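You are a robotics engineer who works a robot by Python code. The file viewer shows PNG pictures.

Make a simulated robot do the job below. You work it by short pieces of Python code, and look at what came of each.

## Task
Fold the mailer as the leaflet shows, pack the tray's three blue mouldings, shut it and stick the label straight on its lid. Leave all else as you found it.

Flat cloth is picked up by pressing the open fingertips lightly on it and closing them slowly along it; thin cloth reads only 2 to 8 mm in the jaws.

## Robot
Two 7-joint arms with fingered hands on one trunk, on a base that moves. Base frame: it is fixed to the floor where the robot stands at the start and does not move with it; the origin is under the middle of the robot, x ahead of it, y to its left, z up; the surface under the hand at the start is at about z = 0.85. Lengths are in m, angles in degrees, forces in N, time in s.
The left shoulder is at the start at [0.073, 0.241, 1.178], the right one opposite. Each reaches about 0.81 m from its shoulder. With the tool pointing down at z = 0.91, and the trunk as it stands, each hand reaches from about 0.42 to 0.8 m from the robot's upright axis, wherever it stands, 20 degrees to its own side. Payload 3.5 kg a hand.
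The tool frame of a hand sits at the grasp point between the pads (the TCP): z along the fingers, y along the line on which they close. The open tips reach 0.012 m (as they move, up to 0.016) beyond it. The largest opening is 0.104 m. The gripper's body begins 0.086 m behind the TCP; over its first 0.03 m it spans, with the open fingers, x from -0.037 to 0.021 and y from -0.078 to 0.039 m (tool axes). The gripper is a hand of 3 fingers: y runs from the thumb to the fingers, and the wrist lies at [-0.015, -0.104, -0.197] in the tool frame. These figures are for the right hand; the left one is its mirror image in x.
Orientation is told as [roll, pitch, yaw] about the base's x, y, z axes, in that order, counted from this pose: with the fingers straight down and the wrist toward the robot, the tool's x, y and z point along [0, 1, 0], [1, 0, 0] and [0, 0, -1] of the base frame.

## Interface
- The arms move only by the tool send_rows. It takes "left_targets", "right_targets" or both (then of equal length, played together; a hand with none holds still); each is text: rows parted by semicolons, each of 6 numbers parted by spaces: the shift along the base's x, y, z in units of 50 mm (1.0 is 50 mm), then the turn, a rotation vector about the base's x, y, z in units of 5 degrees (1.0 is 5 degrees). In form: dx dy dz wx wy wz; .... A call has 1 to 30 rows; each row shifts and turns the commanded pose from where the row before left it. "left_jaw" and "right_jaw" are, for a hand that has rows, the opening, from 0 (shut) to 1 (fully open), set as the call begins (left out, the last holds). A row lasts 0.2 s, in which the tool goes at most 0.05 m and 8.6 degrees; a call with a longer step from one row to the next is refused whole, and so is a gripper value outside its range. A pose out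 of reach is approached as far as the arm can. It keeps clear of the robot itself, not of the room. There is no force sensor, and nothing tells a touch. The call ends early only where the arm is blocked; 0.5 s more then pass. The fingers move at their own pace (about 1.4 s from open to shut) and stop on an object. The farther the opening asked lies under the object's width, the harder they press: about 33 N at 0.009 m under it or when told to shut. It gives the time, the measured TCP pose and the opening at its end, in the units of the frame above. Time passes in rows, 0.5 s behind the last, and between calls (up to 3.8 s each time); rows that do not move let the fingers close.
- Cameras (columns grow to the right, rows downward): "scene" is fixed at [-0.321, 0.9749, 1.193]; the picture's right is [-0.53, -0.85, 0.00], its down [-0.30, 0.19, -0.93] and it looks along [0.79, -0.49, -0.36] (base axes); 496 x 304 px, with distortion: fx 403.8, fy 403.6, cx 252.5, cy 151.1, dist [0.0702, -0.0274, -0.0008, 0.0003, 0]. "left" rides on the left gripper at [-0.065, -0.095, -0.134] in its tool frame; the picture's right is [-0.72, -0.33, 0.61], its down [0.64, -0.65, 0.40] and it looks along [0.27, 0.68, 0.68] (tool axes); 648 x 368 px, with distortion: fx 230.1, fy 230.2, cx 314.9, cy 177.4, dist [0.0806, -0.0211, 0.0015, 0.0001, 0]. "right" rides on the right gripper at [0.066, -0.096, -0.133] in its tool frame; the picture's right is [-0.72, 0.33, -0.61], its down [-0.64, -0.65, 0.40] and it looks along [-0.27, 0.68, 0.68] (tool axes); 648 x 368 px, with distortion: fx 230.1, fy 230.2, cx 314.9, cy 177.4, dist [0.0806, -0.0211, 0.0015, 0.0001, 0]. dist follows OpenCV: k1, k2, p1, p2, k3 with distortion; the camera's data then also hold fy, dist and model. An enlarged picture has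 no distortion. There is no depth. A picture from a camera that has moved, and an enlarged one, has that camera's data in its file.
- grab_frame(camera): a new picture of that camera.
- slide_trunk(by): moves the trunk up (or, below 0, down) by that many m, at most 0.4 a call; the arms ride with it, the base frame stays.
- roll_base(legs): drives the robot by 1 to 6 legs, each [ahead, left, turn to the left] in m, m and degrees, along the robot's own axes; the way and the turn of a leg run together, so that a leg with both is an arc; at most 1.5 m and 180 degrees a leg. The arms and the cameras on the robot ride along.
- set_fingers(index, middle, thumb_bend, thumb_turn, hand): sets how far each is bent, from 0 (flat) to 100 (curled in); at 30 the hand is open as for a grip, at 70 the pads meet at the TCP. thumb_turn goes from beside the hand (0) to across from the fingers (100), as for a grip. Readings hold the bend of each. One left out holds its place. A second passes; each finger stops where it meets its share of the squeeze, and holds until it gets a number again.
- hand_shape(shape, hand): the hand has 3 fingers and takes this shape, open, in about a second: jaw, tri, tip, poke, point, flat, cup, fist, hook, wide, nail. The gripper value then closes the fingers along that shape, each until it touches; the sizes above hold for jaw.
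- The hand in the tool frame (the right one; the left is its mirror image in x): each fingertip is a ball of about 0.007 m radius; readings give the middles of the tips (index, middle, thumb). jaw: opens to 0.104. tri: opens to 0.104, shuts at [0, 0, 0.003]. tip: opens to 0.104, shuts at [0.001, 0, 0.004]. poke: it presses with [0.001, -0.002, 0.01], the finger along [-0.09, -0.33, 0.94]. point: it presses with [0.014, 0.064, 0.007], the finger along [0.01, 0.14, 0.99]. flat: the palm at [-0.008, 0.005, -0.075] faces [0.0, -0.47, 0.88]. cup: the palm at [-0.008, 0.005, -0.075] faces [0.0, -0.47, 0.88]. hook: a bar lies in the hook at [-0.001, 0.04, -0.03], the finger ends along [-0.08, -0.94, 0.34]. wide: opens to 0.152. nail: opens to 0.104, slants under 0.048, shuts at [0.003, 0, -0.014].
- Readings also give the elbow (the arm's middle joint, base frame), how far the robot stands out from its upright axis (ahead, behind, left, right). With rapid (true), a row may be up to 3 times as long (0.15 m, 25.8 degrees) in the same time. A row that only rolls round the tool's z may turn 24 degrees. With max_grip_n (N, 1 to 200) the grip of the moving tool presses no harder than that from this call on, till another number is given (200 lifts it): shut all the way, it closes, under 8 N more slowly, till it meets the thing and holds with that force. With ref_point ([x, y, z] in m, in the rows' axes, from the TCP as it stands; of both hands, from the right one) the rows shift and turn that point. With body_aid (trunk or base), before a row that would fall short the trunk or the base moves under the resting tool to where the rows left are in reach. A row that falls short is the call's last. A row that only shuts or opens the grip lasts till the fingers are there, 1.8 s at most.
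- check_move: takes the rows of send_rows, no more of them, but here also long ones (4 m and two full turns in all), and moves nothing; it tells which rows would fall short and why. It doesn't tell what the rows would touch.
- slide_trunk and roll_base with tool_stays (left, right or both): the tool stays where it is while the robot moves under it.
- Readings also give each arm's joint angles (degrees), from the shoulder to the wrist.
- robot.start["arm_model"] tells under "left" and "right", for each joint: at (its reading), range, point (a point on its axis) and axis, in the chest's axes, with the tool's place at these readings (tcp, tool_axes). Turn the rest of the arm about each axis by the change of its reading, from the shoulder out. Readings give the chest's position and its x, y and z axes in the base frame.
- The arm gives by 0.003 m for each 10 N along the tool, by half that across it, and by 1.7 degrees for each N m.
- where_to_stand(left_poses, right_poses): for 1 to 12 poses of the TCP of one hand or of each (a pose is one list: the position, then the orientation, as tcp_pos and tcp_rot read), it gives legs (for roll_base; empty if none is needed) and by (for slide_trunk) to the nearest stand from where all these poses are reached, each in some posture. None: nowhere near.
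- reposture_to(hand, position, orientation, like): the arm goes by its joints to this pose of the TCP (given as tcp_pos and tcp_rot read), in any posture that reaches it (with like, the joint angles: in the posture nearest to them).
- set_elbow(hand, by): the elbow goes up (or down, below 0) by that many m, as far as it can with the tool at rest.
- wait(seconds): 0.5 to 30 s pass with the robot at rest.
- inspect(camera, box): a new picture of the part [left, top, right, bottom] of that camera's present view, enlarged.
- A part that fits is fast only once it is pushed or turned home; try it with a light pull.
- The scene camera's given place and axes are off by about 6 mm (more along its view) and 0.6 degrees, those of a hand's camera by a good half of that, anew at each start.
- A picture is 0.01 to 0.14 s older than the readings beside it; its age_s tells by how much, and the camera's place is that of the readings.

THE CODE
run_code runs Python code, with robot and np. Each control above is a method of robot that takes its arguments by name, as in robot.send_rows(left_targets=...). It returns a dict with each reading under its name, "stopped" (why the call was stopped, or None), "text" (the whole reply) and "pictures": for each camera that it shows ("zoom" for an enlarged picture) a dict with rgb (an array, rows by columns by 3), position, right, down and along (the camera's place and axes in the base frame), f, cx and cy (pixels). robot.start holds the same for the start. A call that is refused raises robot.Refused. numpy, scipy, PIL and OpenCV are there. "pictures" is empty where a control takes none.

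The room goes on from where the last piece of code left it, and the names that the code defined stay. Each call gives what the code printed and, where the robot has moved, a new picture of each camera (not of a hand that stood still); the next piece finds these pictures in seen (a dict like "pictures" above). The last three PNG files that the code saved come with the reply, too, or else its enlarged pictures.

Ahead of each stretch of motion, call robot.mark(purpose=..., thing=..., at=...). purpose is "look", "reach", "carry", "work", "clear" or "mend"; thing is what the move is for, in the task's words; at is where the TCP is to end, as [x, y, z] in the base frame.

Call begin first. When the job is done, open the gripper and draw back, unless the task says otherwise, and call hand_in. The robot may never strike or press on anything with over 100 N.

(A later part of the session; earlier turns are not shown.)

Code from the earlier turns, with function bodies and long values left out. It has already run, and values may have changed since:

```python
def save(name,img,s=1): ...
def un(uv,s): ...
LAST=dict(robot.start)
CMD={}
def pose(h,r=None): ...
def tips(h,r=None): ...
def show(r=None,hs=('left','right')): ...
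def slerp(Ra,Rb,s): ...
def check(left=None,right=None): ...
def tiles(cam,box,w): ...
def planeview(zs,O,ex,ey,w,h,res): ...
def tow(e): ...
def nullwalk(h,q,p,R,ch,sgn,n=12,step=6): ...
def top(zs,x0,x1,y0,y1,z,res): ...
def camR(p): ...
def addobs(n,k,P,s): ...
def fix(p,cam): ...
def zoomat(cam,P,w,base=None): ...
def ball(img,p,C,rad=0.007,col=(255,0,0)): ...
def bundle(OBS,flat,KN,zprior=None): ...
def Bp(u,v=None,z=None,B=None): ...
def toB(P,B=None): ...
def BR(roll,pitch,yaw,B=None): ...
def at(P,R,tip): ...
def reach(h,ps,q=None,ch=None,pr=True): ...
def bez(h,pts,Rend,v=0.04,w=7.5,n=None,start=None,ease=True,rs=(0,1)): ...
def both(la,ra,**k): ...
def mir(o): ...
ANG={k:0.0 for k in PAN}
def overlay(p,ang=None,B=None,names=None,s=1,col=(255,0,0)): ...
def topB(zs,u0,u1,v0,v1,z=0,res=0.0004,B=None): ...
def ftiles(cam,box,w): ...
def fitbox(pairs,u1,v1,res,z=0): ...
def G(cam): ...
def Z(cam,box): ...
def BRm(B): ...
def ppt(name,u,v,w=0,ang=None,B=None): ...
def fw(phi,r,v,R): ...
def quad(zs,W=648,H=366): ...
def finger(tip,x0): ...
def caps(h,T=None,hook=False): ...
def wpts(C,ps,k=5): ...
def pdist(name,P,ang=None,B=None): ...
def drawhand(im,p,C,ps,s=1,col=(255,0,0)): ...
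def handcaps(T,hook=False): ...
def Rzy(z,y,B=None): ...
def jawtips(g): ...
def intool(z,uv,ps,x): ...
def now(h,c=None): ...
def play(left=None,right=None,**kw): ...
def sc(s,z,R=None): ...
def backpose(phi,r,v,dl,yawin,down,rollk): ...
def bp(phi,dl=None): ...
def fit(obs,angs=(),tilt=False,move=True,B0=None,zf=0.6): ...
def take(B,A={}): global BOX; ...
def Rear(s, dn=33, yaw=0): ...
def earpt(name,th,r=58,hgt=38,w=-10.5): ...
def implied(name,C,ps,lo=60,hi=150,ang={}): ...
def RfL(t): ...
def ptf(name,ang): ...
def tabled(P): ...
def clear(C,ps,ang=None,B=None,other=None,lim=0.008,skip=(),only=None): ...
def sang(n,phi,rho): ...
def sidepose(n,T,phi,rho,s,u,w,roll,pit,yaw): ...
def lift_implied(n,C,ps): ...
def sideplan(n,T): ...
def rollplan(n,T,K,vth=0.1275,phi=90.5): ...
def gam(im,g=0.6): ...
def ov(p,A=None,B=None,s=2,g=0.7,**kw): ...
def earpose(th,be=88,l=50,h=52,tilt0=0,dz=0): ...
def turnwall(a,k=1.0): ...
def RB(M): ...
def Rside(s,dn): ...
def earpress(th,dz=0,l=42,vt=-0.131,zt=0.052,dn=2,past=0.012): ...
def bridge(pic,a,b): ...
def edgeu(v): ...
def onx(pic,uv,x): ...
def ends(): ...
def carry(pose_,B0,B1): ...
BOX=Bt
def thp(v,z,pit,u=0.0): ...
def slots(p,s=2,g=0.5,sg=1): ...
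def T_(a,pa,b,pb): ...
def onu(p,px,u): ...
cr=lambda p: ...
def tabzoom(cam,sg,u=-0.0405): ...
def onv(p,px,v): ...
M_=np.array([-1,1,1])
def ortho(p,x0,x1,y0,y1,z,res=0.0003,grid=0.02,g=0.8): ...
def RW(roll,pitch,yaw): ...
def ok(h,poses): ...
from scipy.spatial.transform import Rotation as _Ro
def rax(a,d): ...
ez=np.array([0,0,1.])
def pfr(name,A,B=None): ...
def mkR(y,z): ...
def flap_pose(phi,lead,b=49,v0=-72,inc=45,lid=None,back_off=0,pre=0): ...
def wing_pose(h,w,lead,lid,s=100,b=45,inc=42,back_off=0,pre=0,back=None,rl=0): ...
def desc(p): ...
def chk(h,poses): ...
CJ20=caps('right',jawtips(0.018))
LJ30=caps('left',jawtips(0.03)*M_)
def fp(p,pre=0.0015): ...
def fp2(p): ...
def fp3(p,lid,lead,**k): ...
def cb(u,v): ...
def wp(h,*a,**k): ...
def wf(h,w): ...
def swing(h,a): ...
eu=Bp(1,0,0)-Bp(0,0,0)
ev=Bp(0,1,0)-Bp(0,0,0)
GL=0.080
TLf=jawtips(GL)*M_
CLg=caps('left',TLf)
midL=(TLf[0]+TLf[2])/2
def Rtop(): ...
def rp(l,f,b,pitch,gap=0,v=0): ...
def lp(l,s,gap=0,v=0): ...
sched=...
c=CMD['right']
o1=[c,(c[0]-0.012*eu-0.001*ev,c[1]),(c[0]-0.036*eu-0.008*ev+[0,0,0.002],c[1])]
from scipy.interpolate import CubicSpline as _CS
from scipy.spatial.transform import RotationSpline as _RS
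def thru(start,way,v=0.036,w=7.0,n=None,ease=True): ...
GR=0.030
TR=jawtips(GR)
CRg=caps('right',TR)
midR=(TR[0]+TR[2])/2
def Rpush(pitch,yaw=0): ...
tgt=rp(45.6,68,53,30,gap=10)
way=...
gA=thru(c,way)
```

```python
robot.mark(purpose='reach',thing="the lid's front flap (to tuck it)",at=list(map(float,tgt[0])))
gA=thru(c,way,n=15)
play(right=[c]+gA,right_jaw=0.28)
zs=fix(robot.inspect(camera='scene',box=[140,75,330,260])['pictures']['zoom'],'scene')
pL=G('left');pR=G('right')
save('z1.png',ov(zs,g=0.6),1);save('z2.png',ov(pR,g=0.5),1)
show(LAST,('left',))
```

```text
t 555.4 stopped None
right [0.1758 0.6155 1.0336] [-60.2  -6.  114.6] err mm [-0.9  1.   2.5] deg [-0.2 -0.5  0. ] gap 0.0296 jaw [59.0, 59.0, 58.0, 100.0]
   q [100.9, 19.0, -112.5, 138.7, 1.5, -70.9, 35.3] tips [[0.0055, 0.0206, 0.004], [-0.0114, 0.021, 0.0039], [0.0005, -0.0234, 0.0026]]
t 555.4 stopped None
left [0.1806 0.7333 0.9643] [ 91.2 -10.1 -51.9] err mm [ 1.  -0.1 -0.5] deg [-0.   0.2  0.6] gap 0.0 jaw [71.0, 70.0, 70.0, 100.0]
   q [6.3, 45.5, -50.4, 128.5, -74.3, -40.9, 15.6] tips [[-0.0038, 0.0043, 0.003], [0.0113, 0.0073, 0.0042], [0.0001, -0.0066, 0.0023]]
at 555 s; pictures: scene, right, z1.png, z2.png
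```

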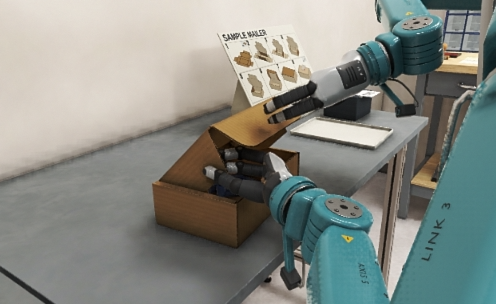

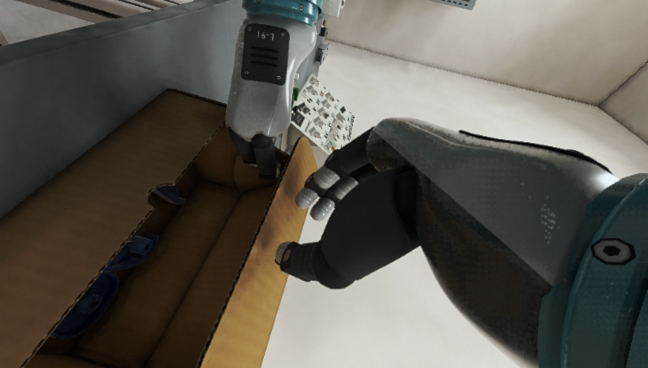

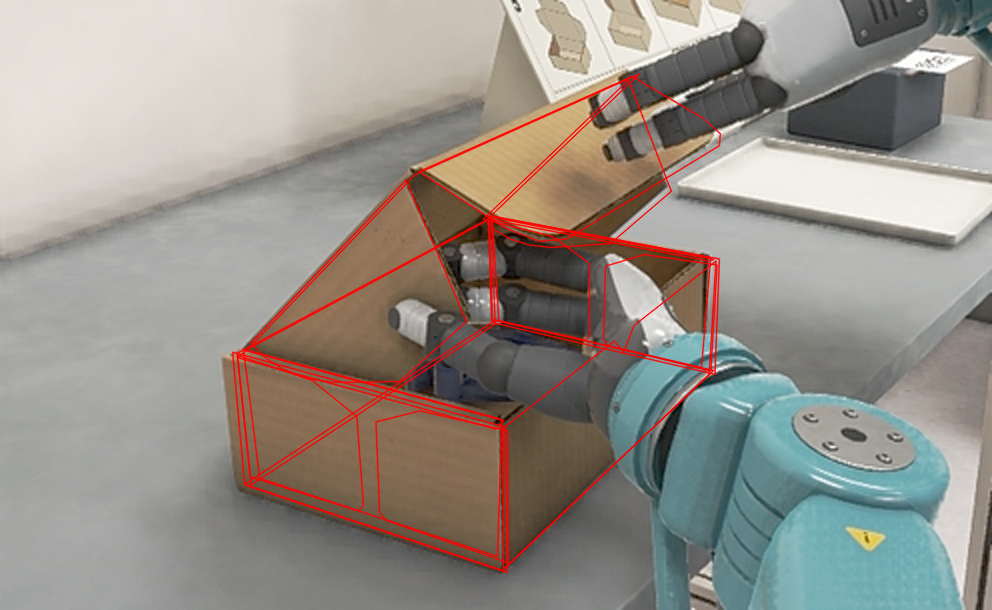

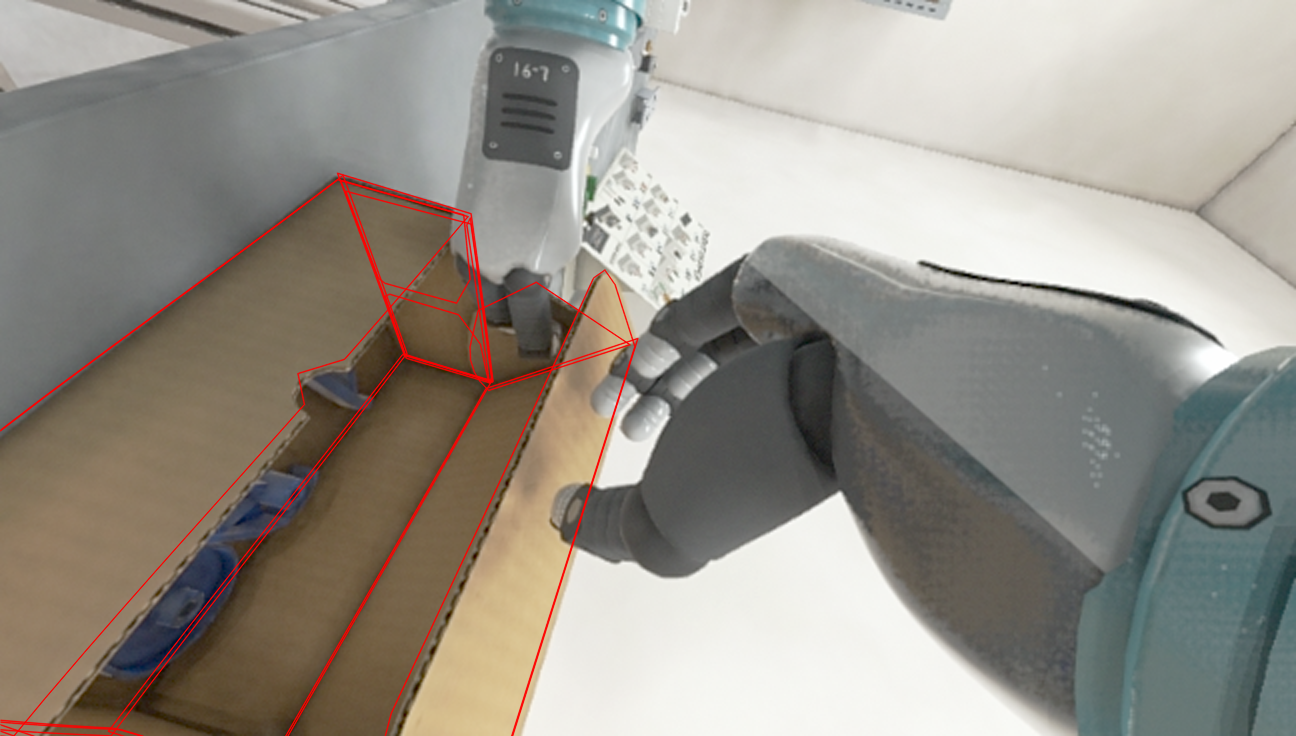

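```python
c=CMD['left']
def RLw(pitch,yaw):
    z=np.cos(np.radians(pitch))*eu-np.sin(np.radians(pitch))*ez
    return rax(ez,-yaw)@mkR(-ev,z)
tl_=lp(45.6,70,gap=14)
wayL=[(c[0]-0.042*eu+0.010*ev-[0,0,0.001],c[1]),(Bp(-0.078,0.150,0.118),RLw(8,2)),(Bp(-0.055,0.172,0.155),RLw(30,14)),(Bp(0.0,0.15,0.19),RLw(58,8)),(Bp(0.04,0.07,0.185),RLw(82,0)),(Bp(0.05,0.012,0.16),Rtop()),tl_]
gL=thru(c,wayL,n=19)
Au=dict(ANG,lid=41)
for i,p in enumerate(gL):
    C_=LJ30 if i<8 else CLg
    print(i,desc(p),clear(C_,p,ANG,BOX,lim=0.01),clear(C_,p,Au,BOX,other=(CRg,pose('right')),lim=0.01))
print(ok('left',[c]+gL+[lp(l,66) for l in (50,58,66,74,82,91)]))
```

```text
0 [-54. 108. 111.] wrist [-264.  176.   87.] {} {}
1 [-75. 116. 111.] wrist [-285.  187.   90.] {} {}
2 [-83. 128. 112.] wrist [-290.  210.  103.] {} {}
3 [-82. 142. 115.] wrist [-281.  241.  127.] {} {}
4 [-76. 154. 120.] wrist [-263.  270.  156.] {} {}
5 [-71. 163. 129.] wrist [-243.  292.  186.] {} {}
6 [-65. 169. 140.] wrist [-222.  307.  217.] {} {}
7 [-57. 172. 153.] wrist [-200.  314.  247.] {} {}
8 [-46. 172. 164.] wrist [-176.  312.  278.] {} {'middle2-flap': 9.1}
9 [-32. 169. 175.] wrist [-150.  303.  307.] {'middle3-lid': 5.4, 'index2-flap': 9.3, 'middle3-wingL': 8.3} {'middle3-lid': 9.4, 'index2-flap': 6.9, 'index3-flap': 8.8, 'middle2-flap': 8.2, 'middle3-flap': 8.6}
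10 [-16. 162. 184.] wrist [-122.  289.  333.] {'index2-lid': 5.4, 'index3-lid': -0.0, 'middle3-lid': 9.1, 'index2-flap': 5.3, 'index3-flap': 4.6, 'index3-wingL': 1.6} {'index2-lid': 9.1, 'index3-lid': 5.3, 'middle2-lid': 4.6, 'middle3-lid': -1.6, 'index2-flap': 1.4, 'index3-flap': 2.8, 'middle2-flap': 4.9, 'middle3-flap': 3.1, 'index3-wingL': 4.0, 'middle3-wingL': 0.9}
11 [ -2. 152. 189.] wrist [-93. 270. 355.] {'index2-lid': 8.1, 'index3-lid': 7.1, 'index2-flap': 8.4, 'index3-flap': 8.8, 'index3-wingL': 8.6} {'index2-lid': -0.7, 'index3-lid': -4.5, 'index2-flap': -1.6, 'index3-flap': -3.4, 'index2-wingL': 7.6, 'index3-wingL': -2.7}
12 [ 11. 137. 192.] wrist [-63. 249. 370.] {} {'index2-lid': 8.3, 'index3-lid': 8.2, 'index2-flap': 9.3}
13 [ 22. 118. 192.] wrist [-35. 226. 378.] {} {}
14 [ 32.  95. 189.] wrist [ -9. 200. 381.] {} {}
15 [ 41.  67. 184.] wrist [ 15. 171. 380.] {} {}
16 [ 48.  37. 176.] wrist [ 35. 141. 373.] {} {}
17 [ 50.  14. 162.] wrist [ 43. 117. 359.] {} {}
18 [ 47.   0. 140.] wrist [ 41. 104. 337.] {} {'index3-lid': 8.1, 'thumb3-lid': 8.0}
left hand would fall short: row 19, 20 (row 19: joint 1, 2 at its end (1 is at the shoulder); short by 0.015 m and 1.0 degrees; another posture of the arm reaches the las
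at 555 s; pictures: scene
```

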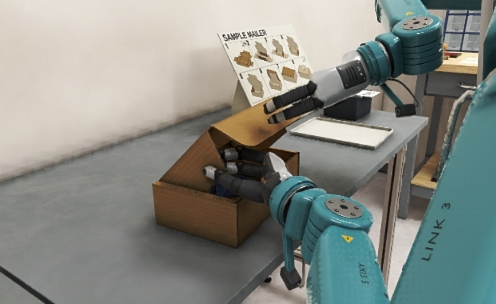

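```python
print(chk('left',[c]+gL)[:700])
def mkpath(tilt,v_end,n=19):
    R=rax(ev,-tilt)@Rtop()
    A=dict(ANG); P=ppt('lid',149.5+70,v_end,-3-7.3-14,A); end=(P-R@midL,R)
    wayL=[(c[0]-0.042*eu+0.010*ev-[0,0,0.001],c[1]),(Bp(-0.078,0.150,0.118),RLw(8,2)),(Bp(-0.055,0.182,0.160),RLw(28,18)),(Bp(0.005,0.168,0.205),RLw(52,18)),(Bp(0.045,0.085,0.198),slerp(RLw(60,10),R,0.7)),(Bp(0.052,v_end+0.014,0.165),R),end]
    return thru(c,wayL,n=n)
for tilt in (0,12,20):
    for ve in (0,15):
        g=mkpath(tilt,ve/1000*1000 if False else ve) if False else None
        R=rax(ev,-tilt)@Rtop(); P=ppt('lid',149.5+70,ve,-3-7.3-14,ANG); end=(P-R@midL,R)
        wayL=[(c[0]-0.042*eu+0.010*ev-[0,0,0.001],c[1]),(Bp(-0.078,0.150,0.118),RLw(8,2)),(Bp(-0.055,0.182,0.160),RLw(28,18)),(Bp(0.005,0.168,0.205),RLw(52,18)),(Bp(0.045,0.085,0.198),slerp(RLw(60,10),R,0.7)),(Bp(0.052,ve/1000+0.014,0.165),R),end]
        g=thru(c,wayL,n=19)
        print(tilt,ve,desc(end),ok('left',g)[:120])
```

```text
left hand would fall short: row 19, 20 (row 19: joint 1, 2 at its end (1 is at the shoulder); short by 0.015 m and 1.0 degrees; another posture of the arm reaches the last pose; with body_aid the robot looks for a place from which the rows are in reach)
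left fingertips at the last pose, as now bent (base frame): [[0.292, 0.674, 0.989], [0.306, 0.679, 0.988], [0.289, 0.685, 0.99]]
0 0 [ 47.   0. 140.] wrist [ 41. 104. 337.] every row is in reach
0 15 [ 47.  15. 140.] wrist [ 41. 119. 337.] every row is in reach
12 0 [ 46.   0. 141.] wrist [ -1. 104. 332.] every row is in reach
12 15 [ 46.  15. 141.] wrist [ -1. 119. 332.] every row is in reach
20 0 [ 46.   0. 141.] wrist [-28. 104. 324.] every row is in reach
20 15 [ 46.  15. 141.] wrist [-28. 119. 324.] every row is in reach
at 555 s; pictures: scene
```

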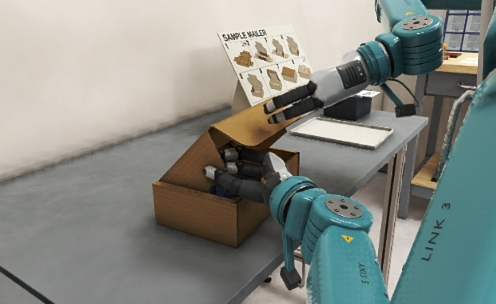

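```python
R=Rtop(); end=lp(45.6,70,gap=14)
wayL=[(c[0]-0.042*eu+0.010*ev-[0,0,0.001],c[1]),(Bp(-0.078,0.150,0.118),RLw(8,2)),(Bp(-0.055,0.184,0.160),RLw(28,18)),(Bp(0.005,0.172,0.208),RLw(52,18)),(Bp(0.047,0.085,0.200),slerp(RLw(60,10),R,0.7)),(Bp(0.053,0.014,0.166),R),end]
gL=thru(c,wayL,n=19)
bad=False
for i,p in enumerate(gL):
    C_=LJ30 if i<9 else CLg
    a,b=clear(C_,p,ANG,BOX,lim=0.01),clear(C_,p,Au,BOX,other=(CRg,pose('right')),lim=0.008)
    if a or b: print(i,desc(p),a,b)
    if min(list(a.values())+list(b.values())+[9])<3: bad=True
s=ok('left',[c]+gL+[lp(l,66) for l in (50,58,66,74,82,91)]);print(s)
if s.startswith('every') and not bad:
    robot.mark(purpose='reach',thing='lid (to press it shut)',at=list(map(float,end[0])))
    play(left=[c]+gL[:9],left_jaw=0.28)
    print(ok('left',gL[9:]))
    zs=fix(robot.inspect(camera='scene',box=[140,75,330,260])['pictures']['zoom'],'scene')
    pL=G('left');pR=G('right')
    save('z1.png',ov(zs,g=0.6),1);save('z2.png',ov(pR,g=0.5),1);save('z3.png',ov(pL,g=0.5),1)
```

```text
0 [-55. 109. 111.] wrist [-266.  177.   87.] {'middle3-wingL': 10.0} {}
every row is in reach
t 559.7 stopped None
left [0.1349 0.8025 1.035 ] [ 52.8   0.1 -81.3] err mm [-0.3  1.1  1. ] deg [0.4 0.3 0.2] gap 0.0293 jaw [59.0, 59.0, 58.0, 100.0]
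   q [45.8, 90.5, -49.4, 132.7, -67.7, 24.3, 81.0] tips [[-0.0057, 0.021, 0.0039], [0.0105, 0.0212, 0.0045], [-0.0004, -0.0224, 0.003]]
every row is in reach
at 560 s; pictures: scene, left, z1.png, z2.png, z3.png
```

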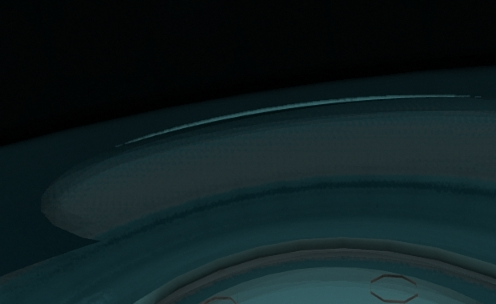

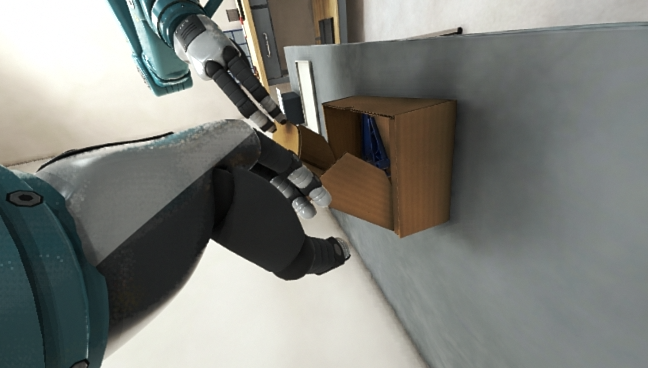

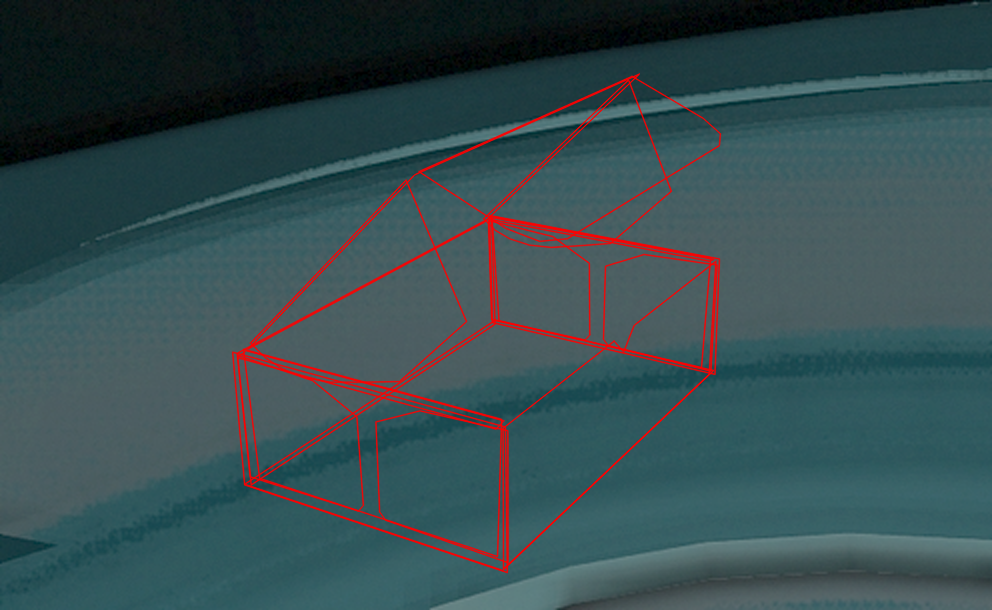

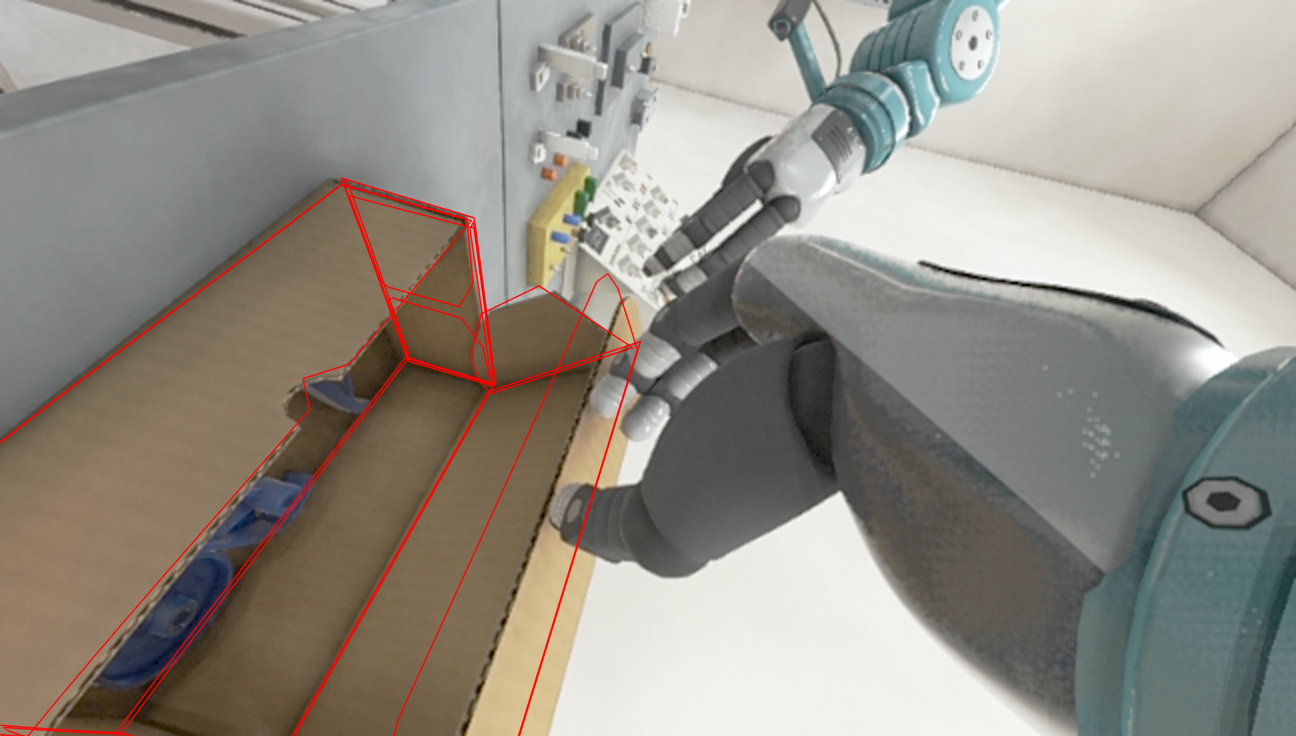

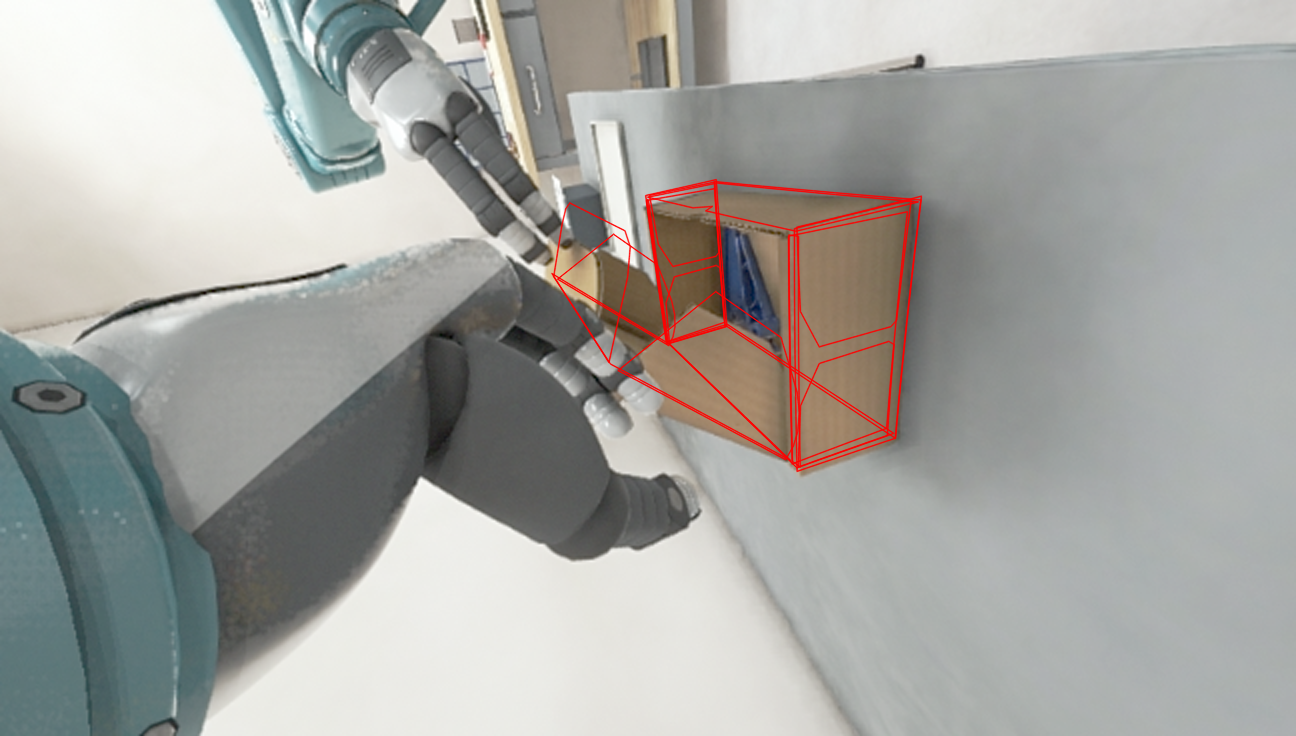

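```python
el=np.array(LAST['left_elbow']);print(el,np.linalg.norm(el-np.array([-0.321,0.9749,1.193])))
zl=fix(robot.inspect(camera='left',box=[255,80,475,250])['pictures']['zoom'],'left')
save('z3.png',gam(zl['rgb'],0.5),2)
save('z2.png',gam(pR['rgb'],0.45),2)
```

```text
[-0.293   0.9555  1.2082] 0.03730147450168688
at 560 s; pictures: z3.png, z2.png
```

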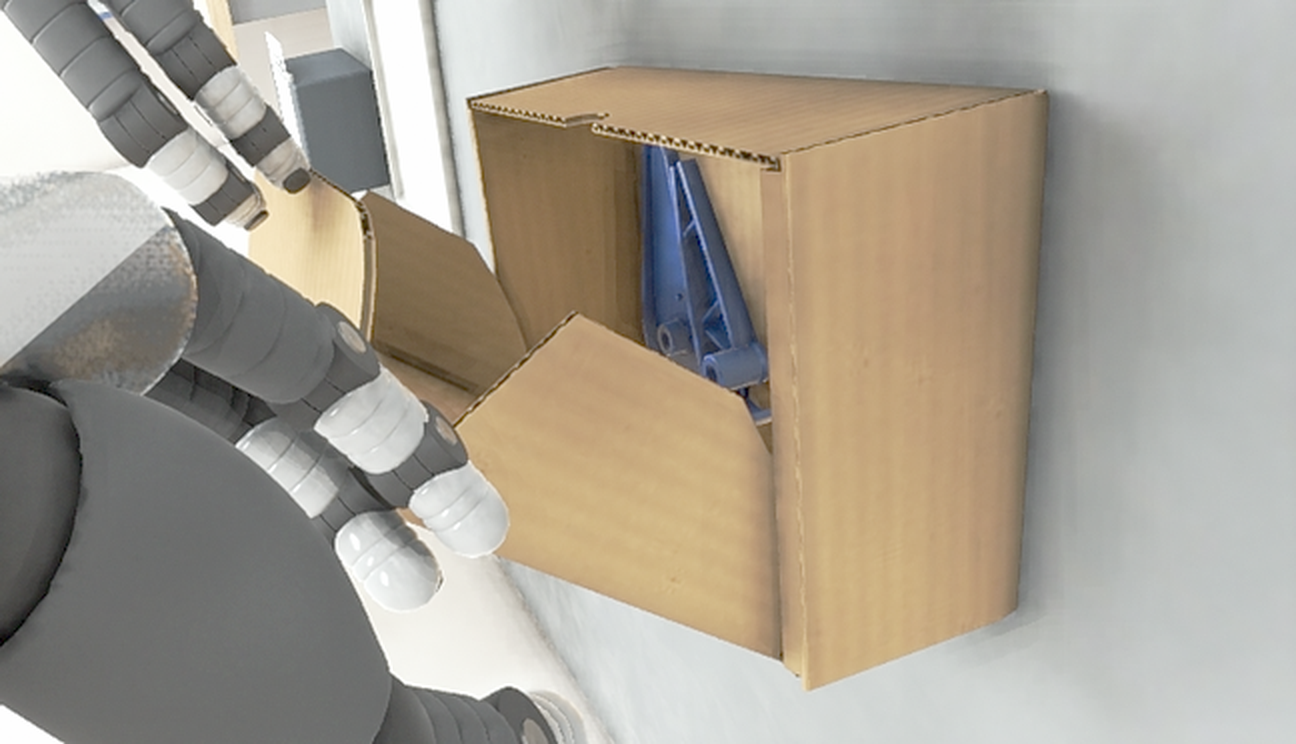

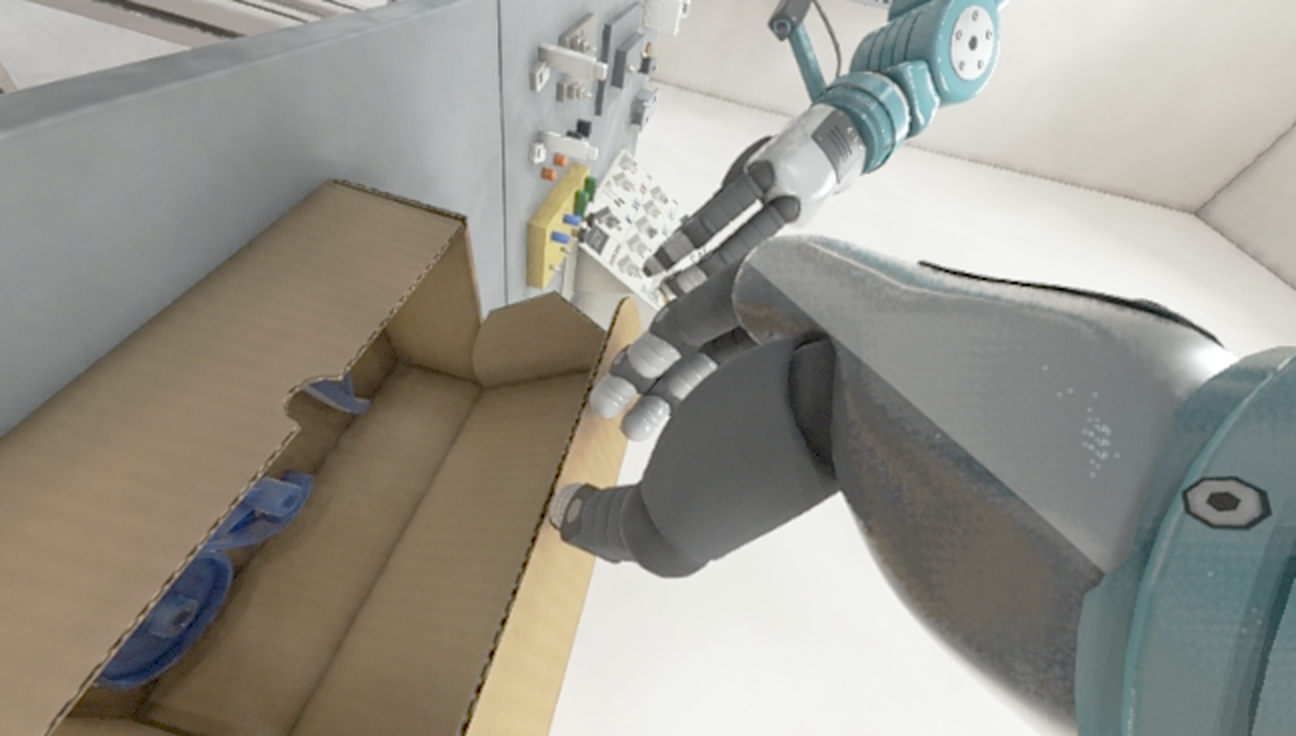

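```python
obs=[(zl,un((1048,92),2),*cb(-78,121)),(zl,un((1017,610),2),*cb(78,121)),(zl,un((806,690),2),'outL',(78,192,-3)),(zl,un((786,155),2),'outL',(-78,192,-3)),(zl,un((470,101),2),'outR',(-78,-192,-1)),(zl,un((612,67),2),*cb(-78,-120)),
(zl,un((574,314),2),'wingL',(270,170.7,-1.5)),(zl,un((738,394),2),'wingL',(216,170.7,-1.5)),(zl,un((371,192),2),'wingR',(270,-170.7,0)),(zl,un((473,245),2),'wingR',(216,-170.7,0)),(zl,un((362,205),2),'flap',(366,78,-1.5)),
(pR,un((334,179),2),*cb(-78,120)),(pR,un((467,218),2),'outL',(-78,192,-2)),(pR,un((556,292),2),'wingL',(270,170.7,0)),(pR,un((491,311),2),'wingL',(216,170.7,0)),(pR,un((626,298),2),'flap',(362,94,-2)),(pR,un((132,717),2),'base',(75,-110,0)),(pR,un((398,362),2),'base',(75,110,0))]
res=fit(obs,angs=('lid','back','flap'))
print(toB(res[0]['C']))
take(*res); BOX['C'][2]=0.853; BOX.pop('pi',None); BOX.pop('ro',None)
eu=Bp(1,0,0)-Bp(0,0,0); ev=Bp(0,1,0)-Bp(0,0,0)
def onflap(h='right'):
    e1,e2,n=pfr('flap',ANG);o=ppt('flap',298.7,0,-3)
    return np.round([[(t-o)@e1*1000,(t-o)@e2*1000,-(t-o)@n*1000] for t in tips(h)],1).tolist()
def onlid(h='left'):
    e1,e2,n=pfr('lid',ANG);o=ppt('lid',149.5,0,-3)
    return np.round([[(t-o)@e1*1000,(t-o)@e2*1000,-(t-o)@n*1000] for t in tips(h)],1).tolist()
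print(onflap())
save('z2.png',ov(pR,g=0.5),1);save('z3.png',ov(zl,g=0.5),1)
```

```text
res [2.7 2.2 1.4 1.5 1.6 3.8 1.6 1.6 0.7 1.8 2.4 1.2 2.4 5.2 5.5 1.6 4.  3.2]
C [0.258  0.656  0.8522] th 30.6 pi 0.0 ro -0.0 {'lid': 37.1, 'back': 91.7, 'flap': 71.5}
[ 0.0058 -0.0023 -0.0008]
[[69.3, 28.3, 11.8], [56.6, 26.3, 22.7], [72.3, -15.9, 13.4]]
at 560 s; pictures: z2.png, z3.png
```

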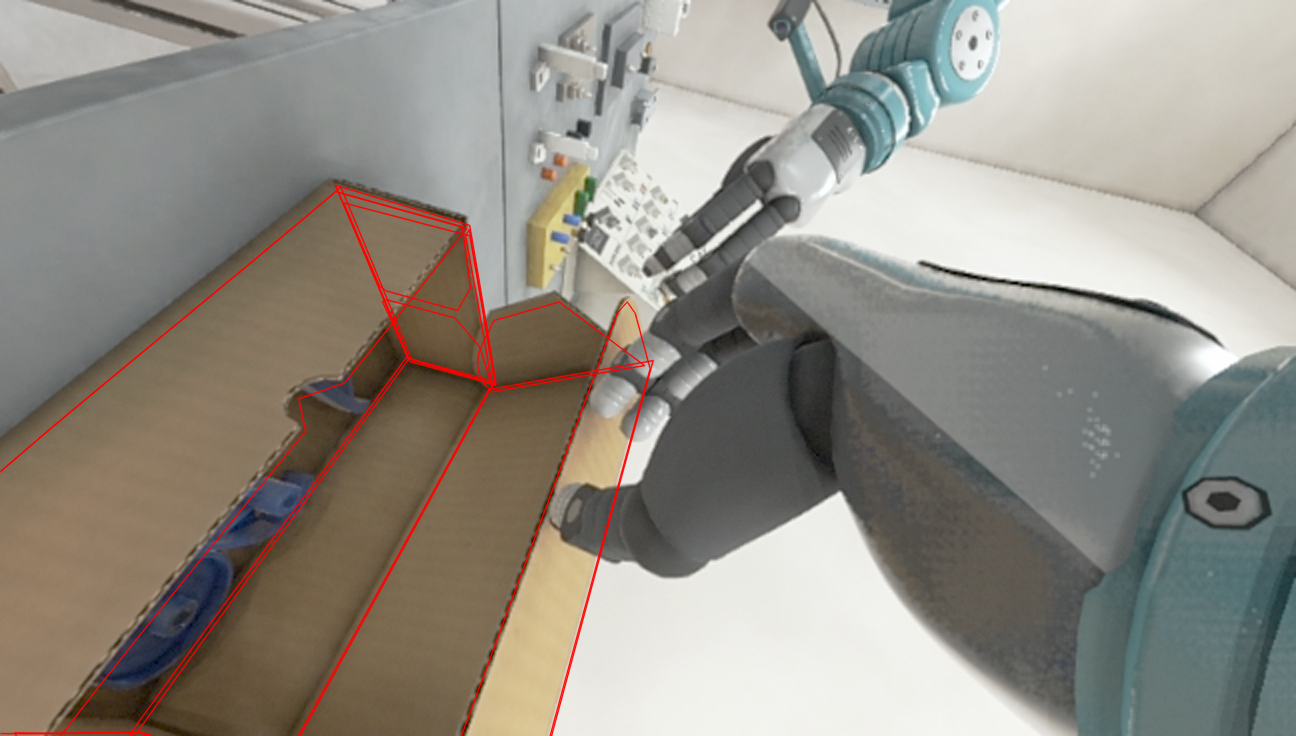

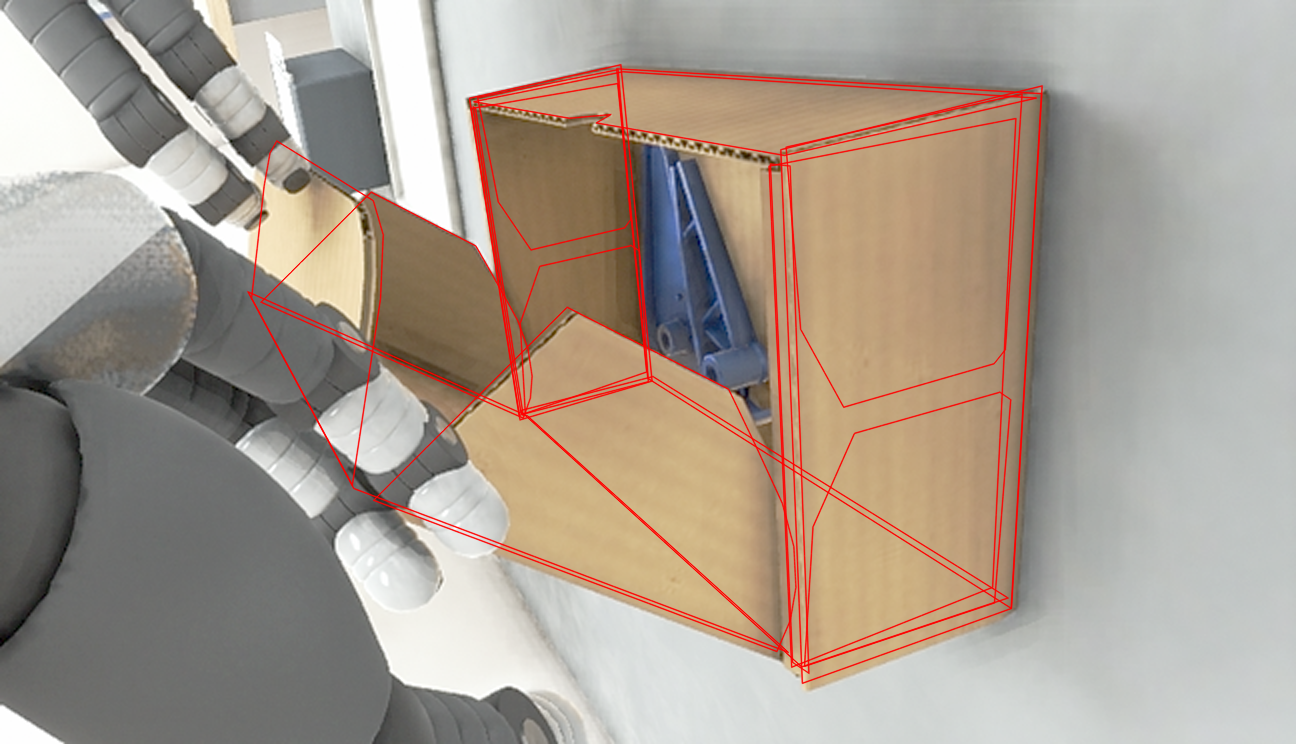

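```python
ANG.update(back=90,lid=38.3,flap=68.5)
print(onflap())
tgt=rp(38.3,68.5,53,34,gap=5)
cR=CMD['right']
mid=((cR[0]+tgt[0])/2+[0,0,0.004],slerp(cR[1],tgt[1],0.5))
gR=thru(cR,[mid,tgt],n=4)
R=Rtop(); end=lp(38.3,70,gap=12)
gL2=thru(CMD['left'],[(Bp(0.005,0.172,0.218),RLw(52,18)),(Bp(0.054,0.085,0.208),slerp(RLw(60,10),R,0.7)),(Bp(0.062,0.014,0.170),R),end],n=12)
gR=gR+[gR[-1]]*(len(gL2)-len(gR))
Au=dict(ANG,lid=34)
for i,p in enumerate(gL2):
    a,b=clear(CLg,p,ANG,BOX,lim=0.01),clear(CLg,p,Au,BOX,other=(CRg,tgt),lim=0.008)
    print(i,desc(p),a,b)
print(ok('left',gL2+[lp(l,66) for l in (42,50,58,66,74,82,91)]),ok('right',gR))
```

```text
[[73.3, 28.3, 7.6], [61.3, 26.3, 19.3], [76.4, -15.9, 9.0]]
0 [-20. 183. 194.] wrist [-120.  334.  324.] {} {}
1 [ -7. 178. 207.] wrist [-99. 322. 350.] {} {}
2 [  6. 172. 219.] wrist [-77. 307. 375.] {} {}
3 [ 18. 163. 226.] wrist [-55. 291. 393.] {} {}
4 [ 28. 151. 227.] wrist [-35. 272. 403.] {} {}
5 [ 37. 135. 224.] wrist [-16. 249. 408.] {} {}
6 [ 46. 113. 218.] wrist [  4. 223. 407.] {} {}
7 [ 54.  86. 208.] wrist [ 23. 193. 402.] {} {}
8 [ 61.  55. 197.] wrist [ 42. 160. 393.] {} {}
9 [ 64.  28. 183.] wrist [ 54. 132. 380.] {} {}
10 [ 60.  10. 164.] wrist [ 54. 113. 361.] {} {}
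11 [ 52.   0. 143.] wrist [ 46. 104. 340.] {} {'index3-lid': 6.5, 'thumb3-lid': 6.4}
every row is in reach every row is in reach
at 560 s; pictures: scene
```

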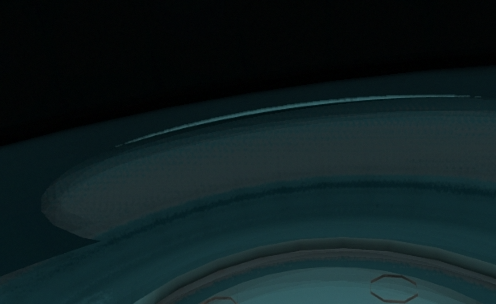

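```python
robot.mark(purpose='reach',thing='lid and front flap (to shut the mailer)',at=list(map(float,end[0])))
play(left=gL2,right=gR,left_jaw=0.76)
print(onflap(),onlid())
pL=G('left');pR=G('right')
zs=fix(robot.inspect(camera='scene',box=[140,75,330,260])['pictures']['zoom'],'scene')
save('z1.png',ov(zs,g=0.6),1);save('z2.png',ov(pR,g=0.5),1);save('z3.png',ov(pL,g=0.5),1)
```

```text
t 562.5 stopped None
left [0.3025 0.6835 0.9947] [ -0.1   0.6 -55.8] err mm [-0.6  0.7 -0.9] deg [0.4 0.4 0. ] gap 0.0784 jaw [40.0, 40.0, 40.0, 99.0]
   q [77.3, 26.5, -61.4, 80.6, -92.9, 73.9, 149.5] tips [[-0.0061, 0.0464, 0.0041], [0.0106, 0.0466, 0.0044], [0.0008, -0.0476, 0.0029]]
right [0.1977 0.6198 1.0457] [-56.1  -5.9 116.5] err mm [1.2 0.7 1.9] deg [-0.1 -0.4  0. ] gap 0.0296 jaw [59.0, 59.0, 58.0, 100.0]
   q [105.2, 23.9, -110.1, 135.5, 9.4, -58.2, 33.5] tips [[0.0055, 0.0206, 0.004], [-0.0114, 0.021, 0.0039], [0.0005, -0.0234, 0.0026]]
[[50.5, 20.7, 13.2], [37.6, 19.0, 24.0], [51.9, -23.6, 14.0]] [[68.5, -45.6, 17.7], [57.9, -44.7, 30.5], [69.6, 48.6, 19.8]]
at 563 s; pictures: scene, right, left, z1.png, z2.png, z3.png
```

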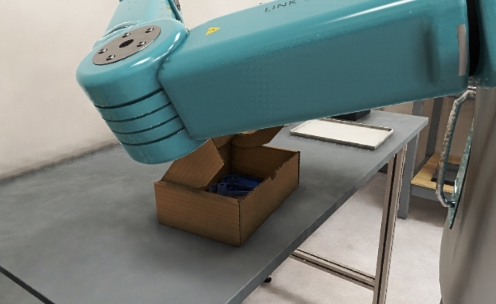

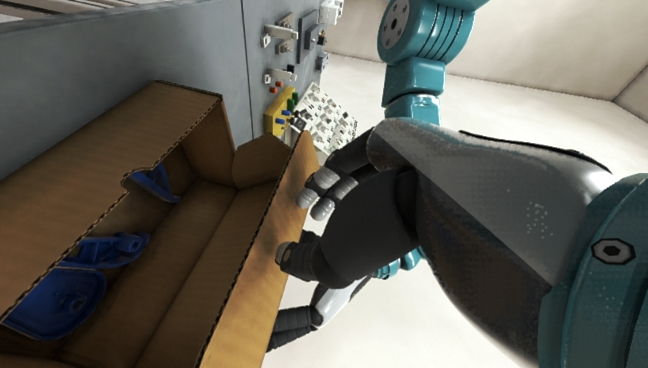

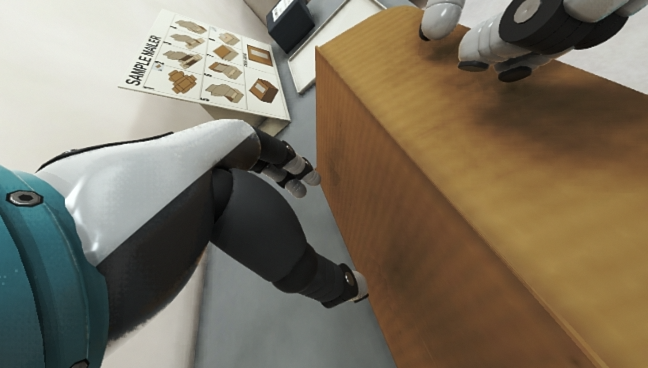

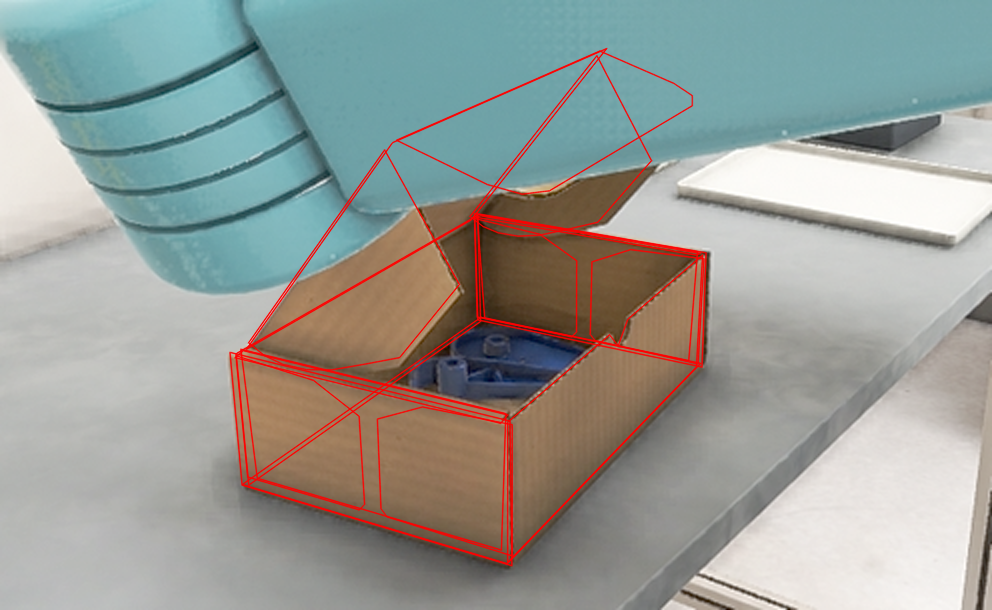

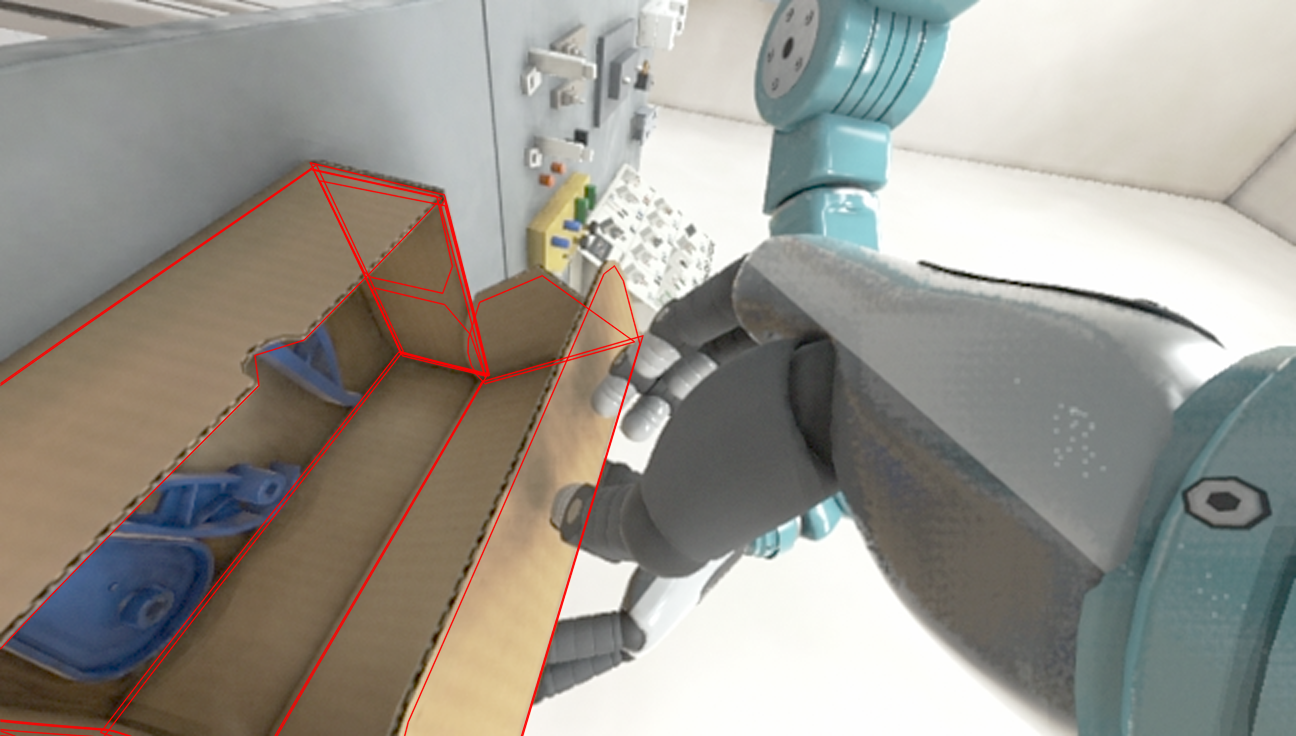

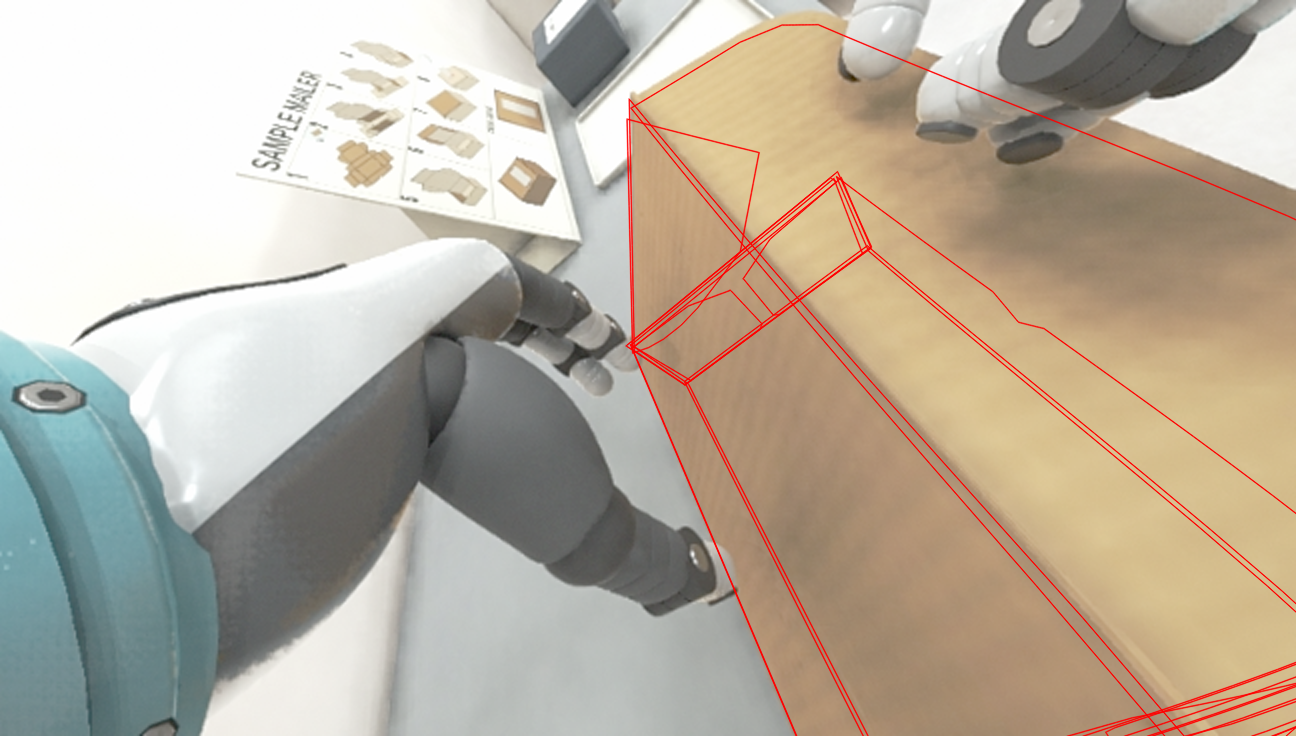

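```python
oR=np.array([-0.001,-0.0007,-0.0025]);oL=np.array([0.0006,-0.0007,0.001])
def rq(l,f):
    d=l+f; pi_=max(3,min(34,34-(d-107)*31/62))
    b=52-4*(d-107)/62
    p=rp(l,f,b,pi_,gap=-4*max(0,f-68)/38); return (p[0]+oR,p[1])
def lq(l,gap=-1.5):
    p=lp(l,70-7.3*np.radians(l-38.3),gap=gap); return (p[0]+oL,p[1])
robot.mark(purpose='work',thing='lid (shut, flap tucked inside)',at=list(map(float,lq(91)[0])))
S=[(39,68.5,6),(41,69,2),(44,71,0),(47,74,-1),(50,80,-1.5),(52.5,86,-1.5)]
Rp=[rq(l,f) for l,f,g in S];Lp=[lq(l,g) for l,f,g in S]
print(ok('right',Rp+[rq(56,95),rq(58.5,102),rq(60.5,106),rq(65,106)]),ok('left',Lp))
play(left=Lp,right=Rp)
ANG.update(lid=52.5,flap=86)
print(onflap(),onlid())
pL=G('left');pR=G('right')
zs=fix(robot.inspect(camera='scene',box=[140,75,330,260])['pictures']['zoom'],'scene')
save('z1.png',ov(zs,g=0.6),1);save('z2.png',ov(pR,g=0.5),1);save('z3.png',ov(pL,g=0.5),1)
```

```text
every row is in reach every row is in reach
t 564.1 stopped None
left [0.2835 0.672  0.9765] [  0.    0.6 -55.7] err mm [-0.7  1.4  0.4] deg [0.5 0.3 0.1] gap 0.0766 jaw [40.0, 40.0, 40.0, 99.0]
   q [74.2, 28.9, -62.2, 87.4, -95.1, 71.6, 153.2] tips [[-0.0056, 0.0461, 0.003], [0.0106, 0.0466, 0.0044], [-0.0003, -0.0485, 0.0026]]
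right [0.1855 0.614  0.986 ] [-71.9  -6.7 118.2] err mm [-0.9  1.   2.2] deg [-0.2 -0.4 -0.1] gap 0.0302 jaw [59.0, 59.0, 58.0, 100.0]
   q [88.6, 20.6, -121.5, 132.9, -25.9, -71.1, 32.7] tips [[0.0064, 0.0218, 0.0042], [-0.0114, 0.021, 0.0039], [0.0005, -0.0234, 0.0026]]
[[51.4, 23.2, 5.1], [35.4, 20.2, 12.4], [51.9, -22.3, 6.8]] [[68.4, -45.5, 7.1], [54.7, -44.9, 15.9], [69.9, 49.2, 7.8]]
at 564 s; pictures: scene, right, left, z1.png, z2.png, z3.png
```

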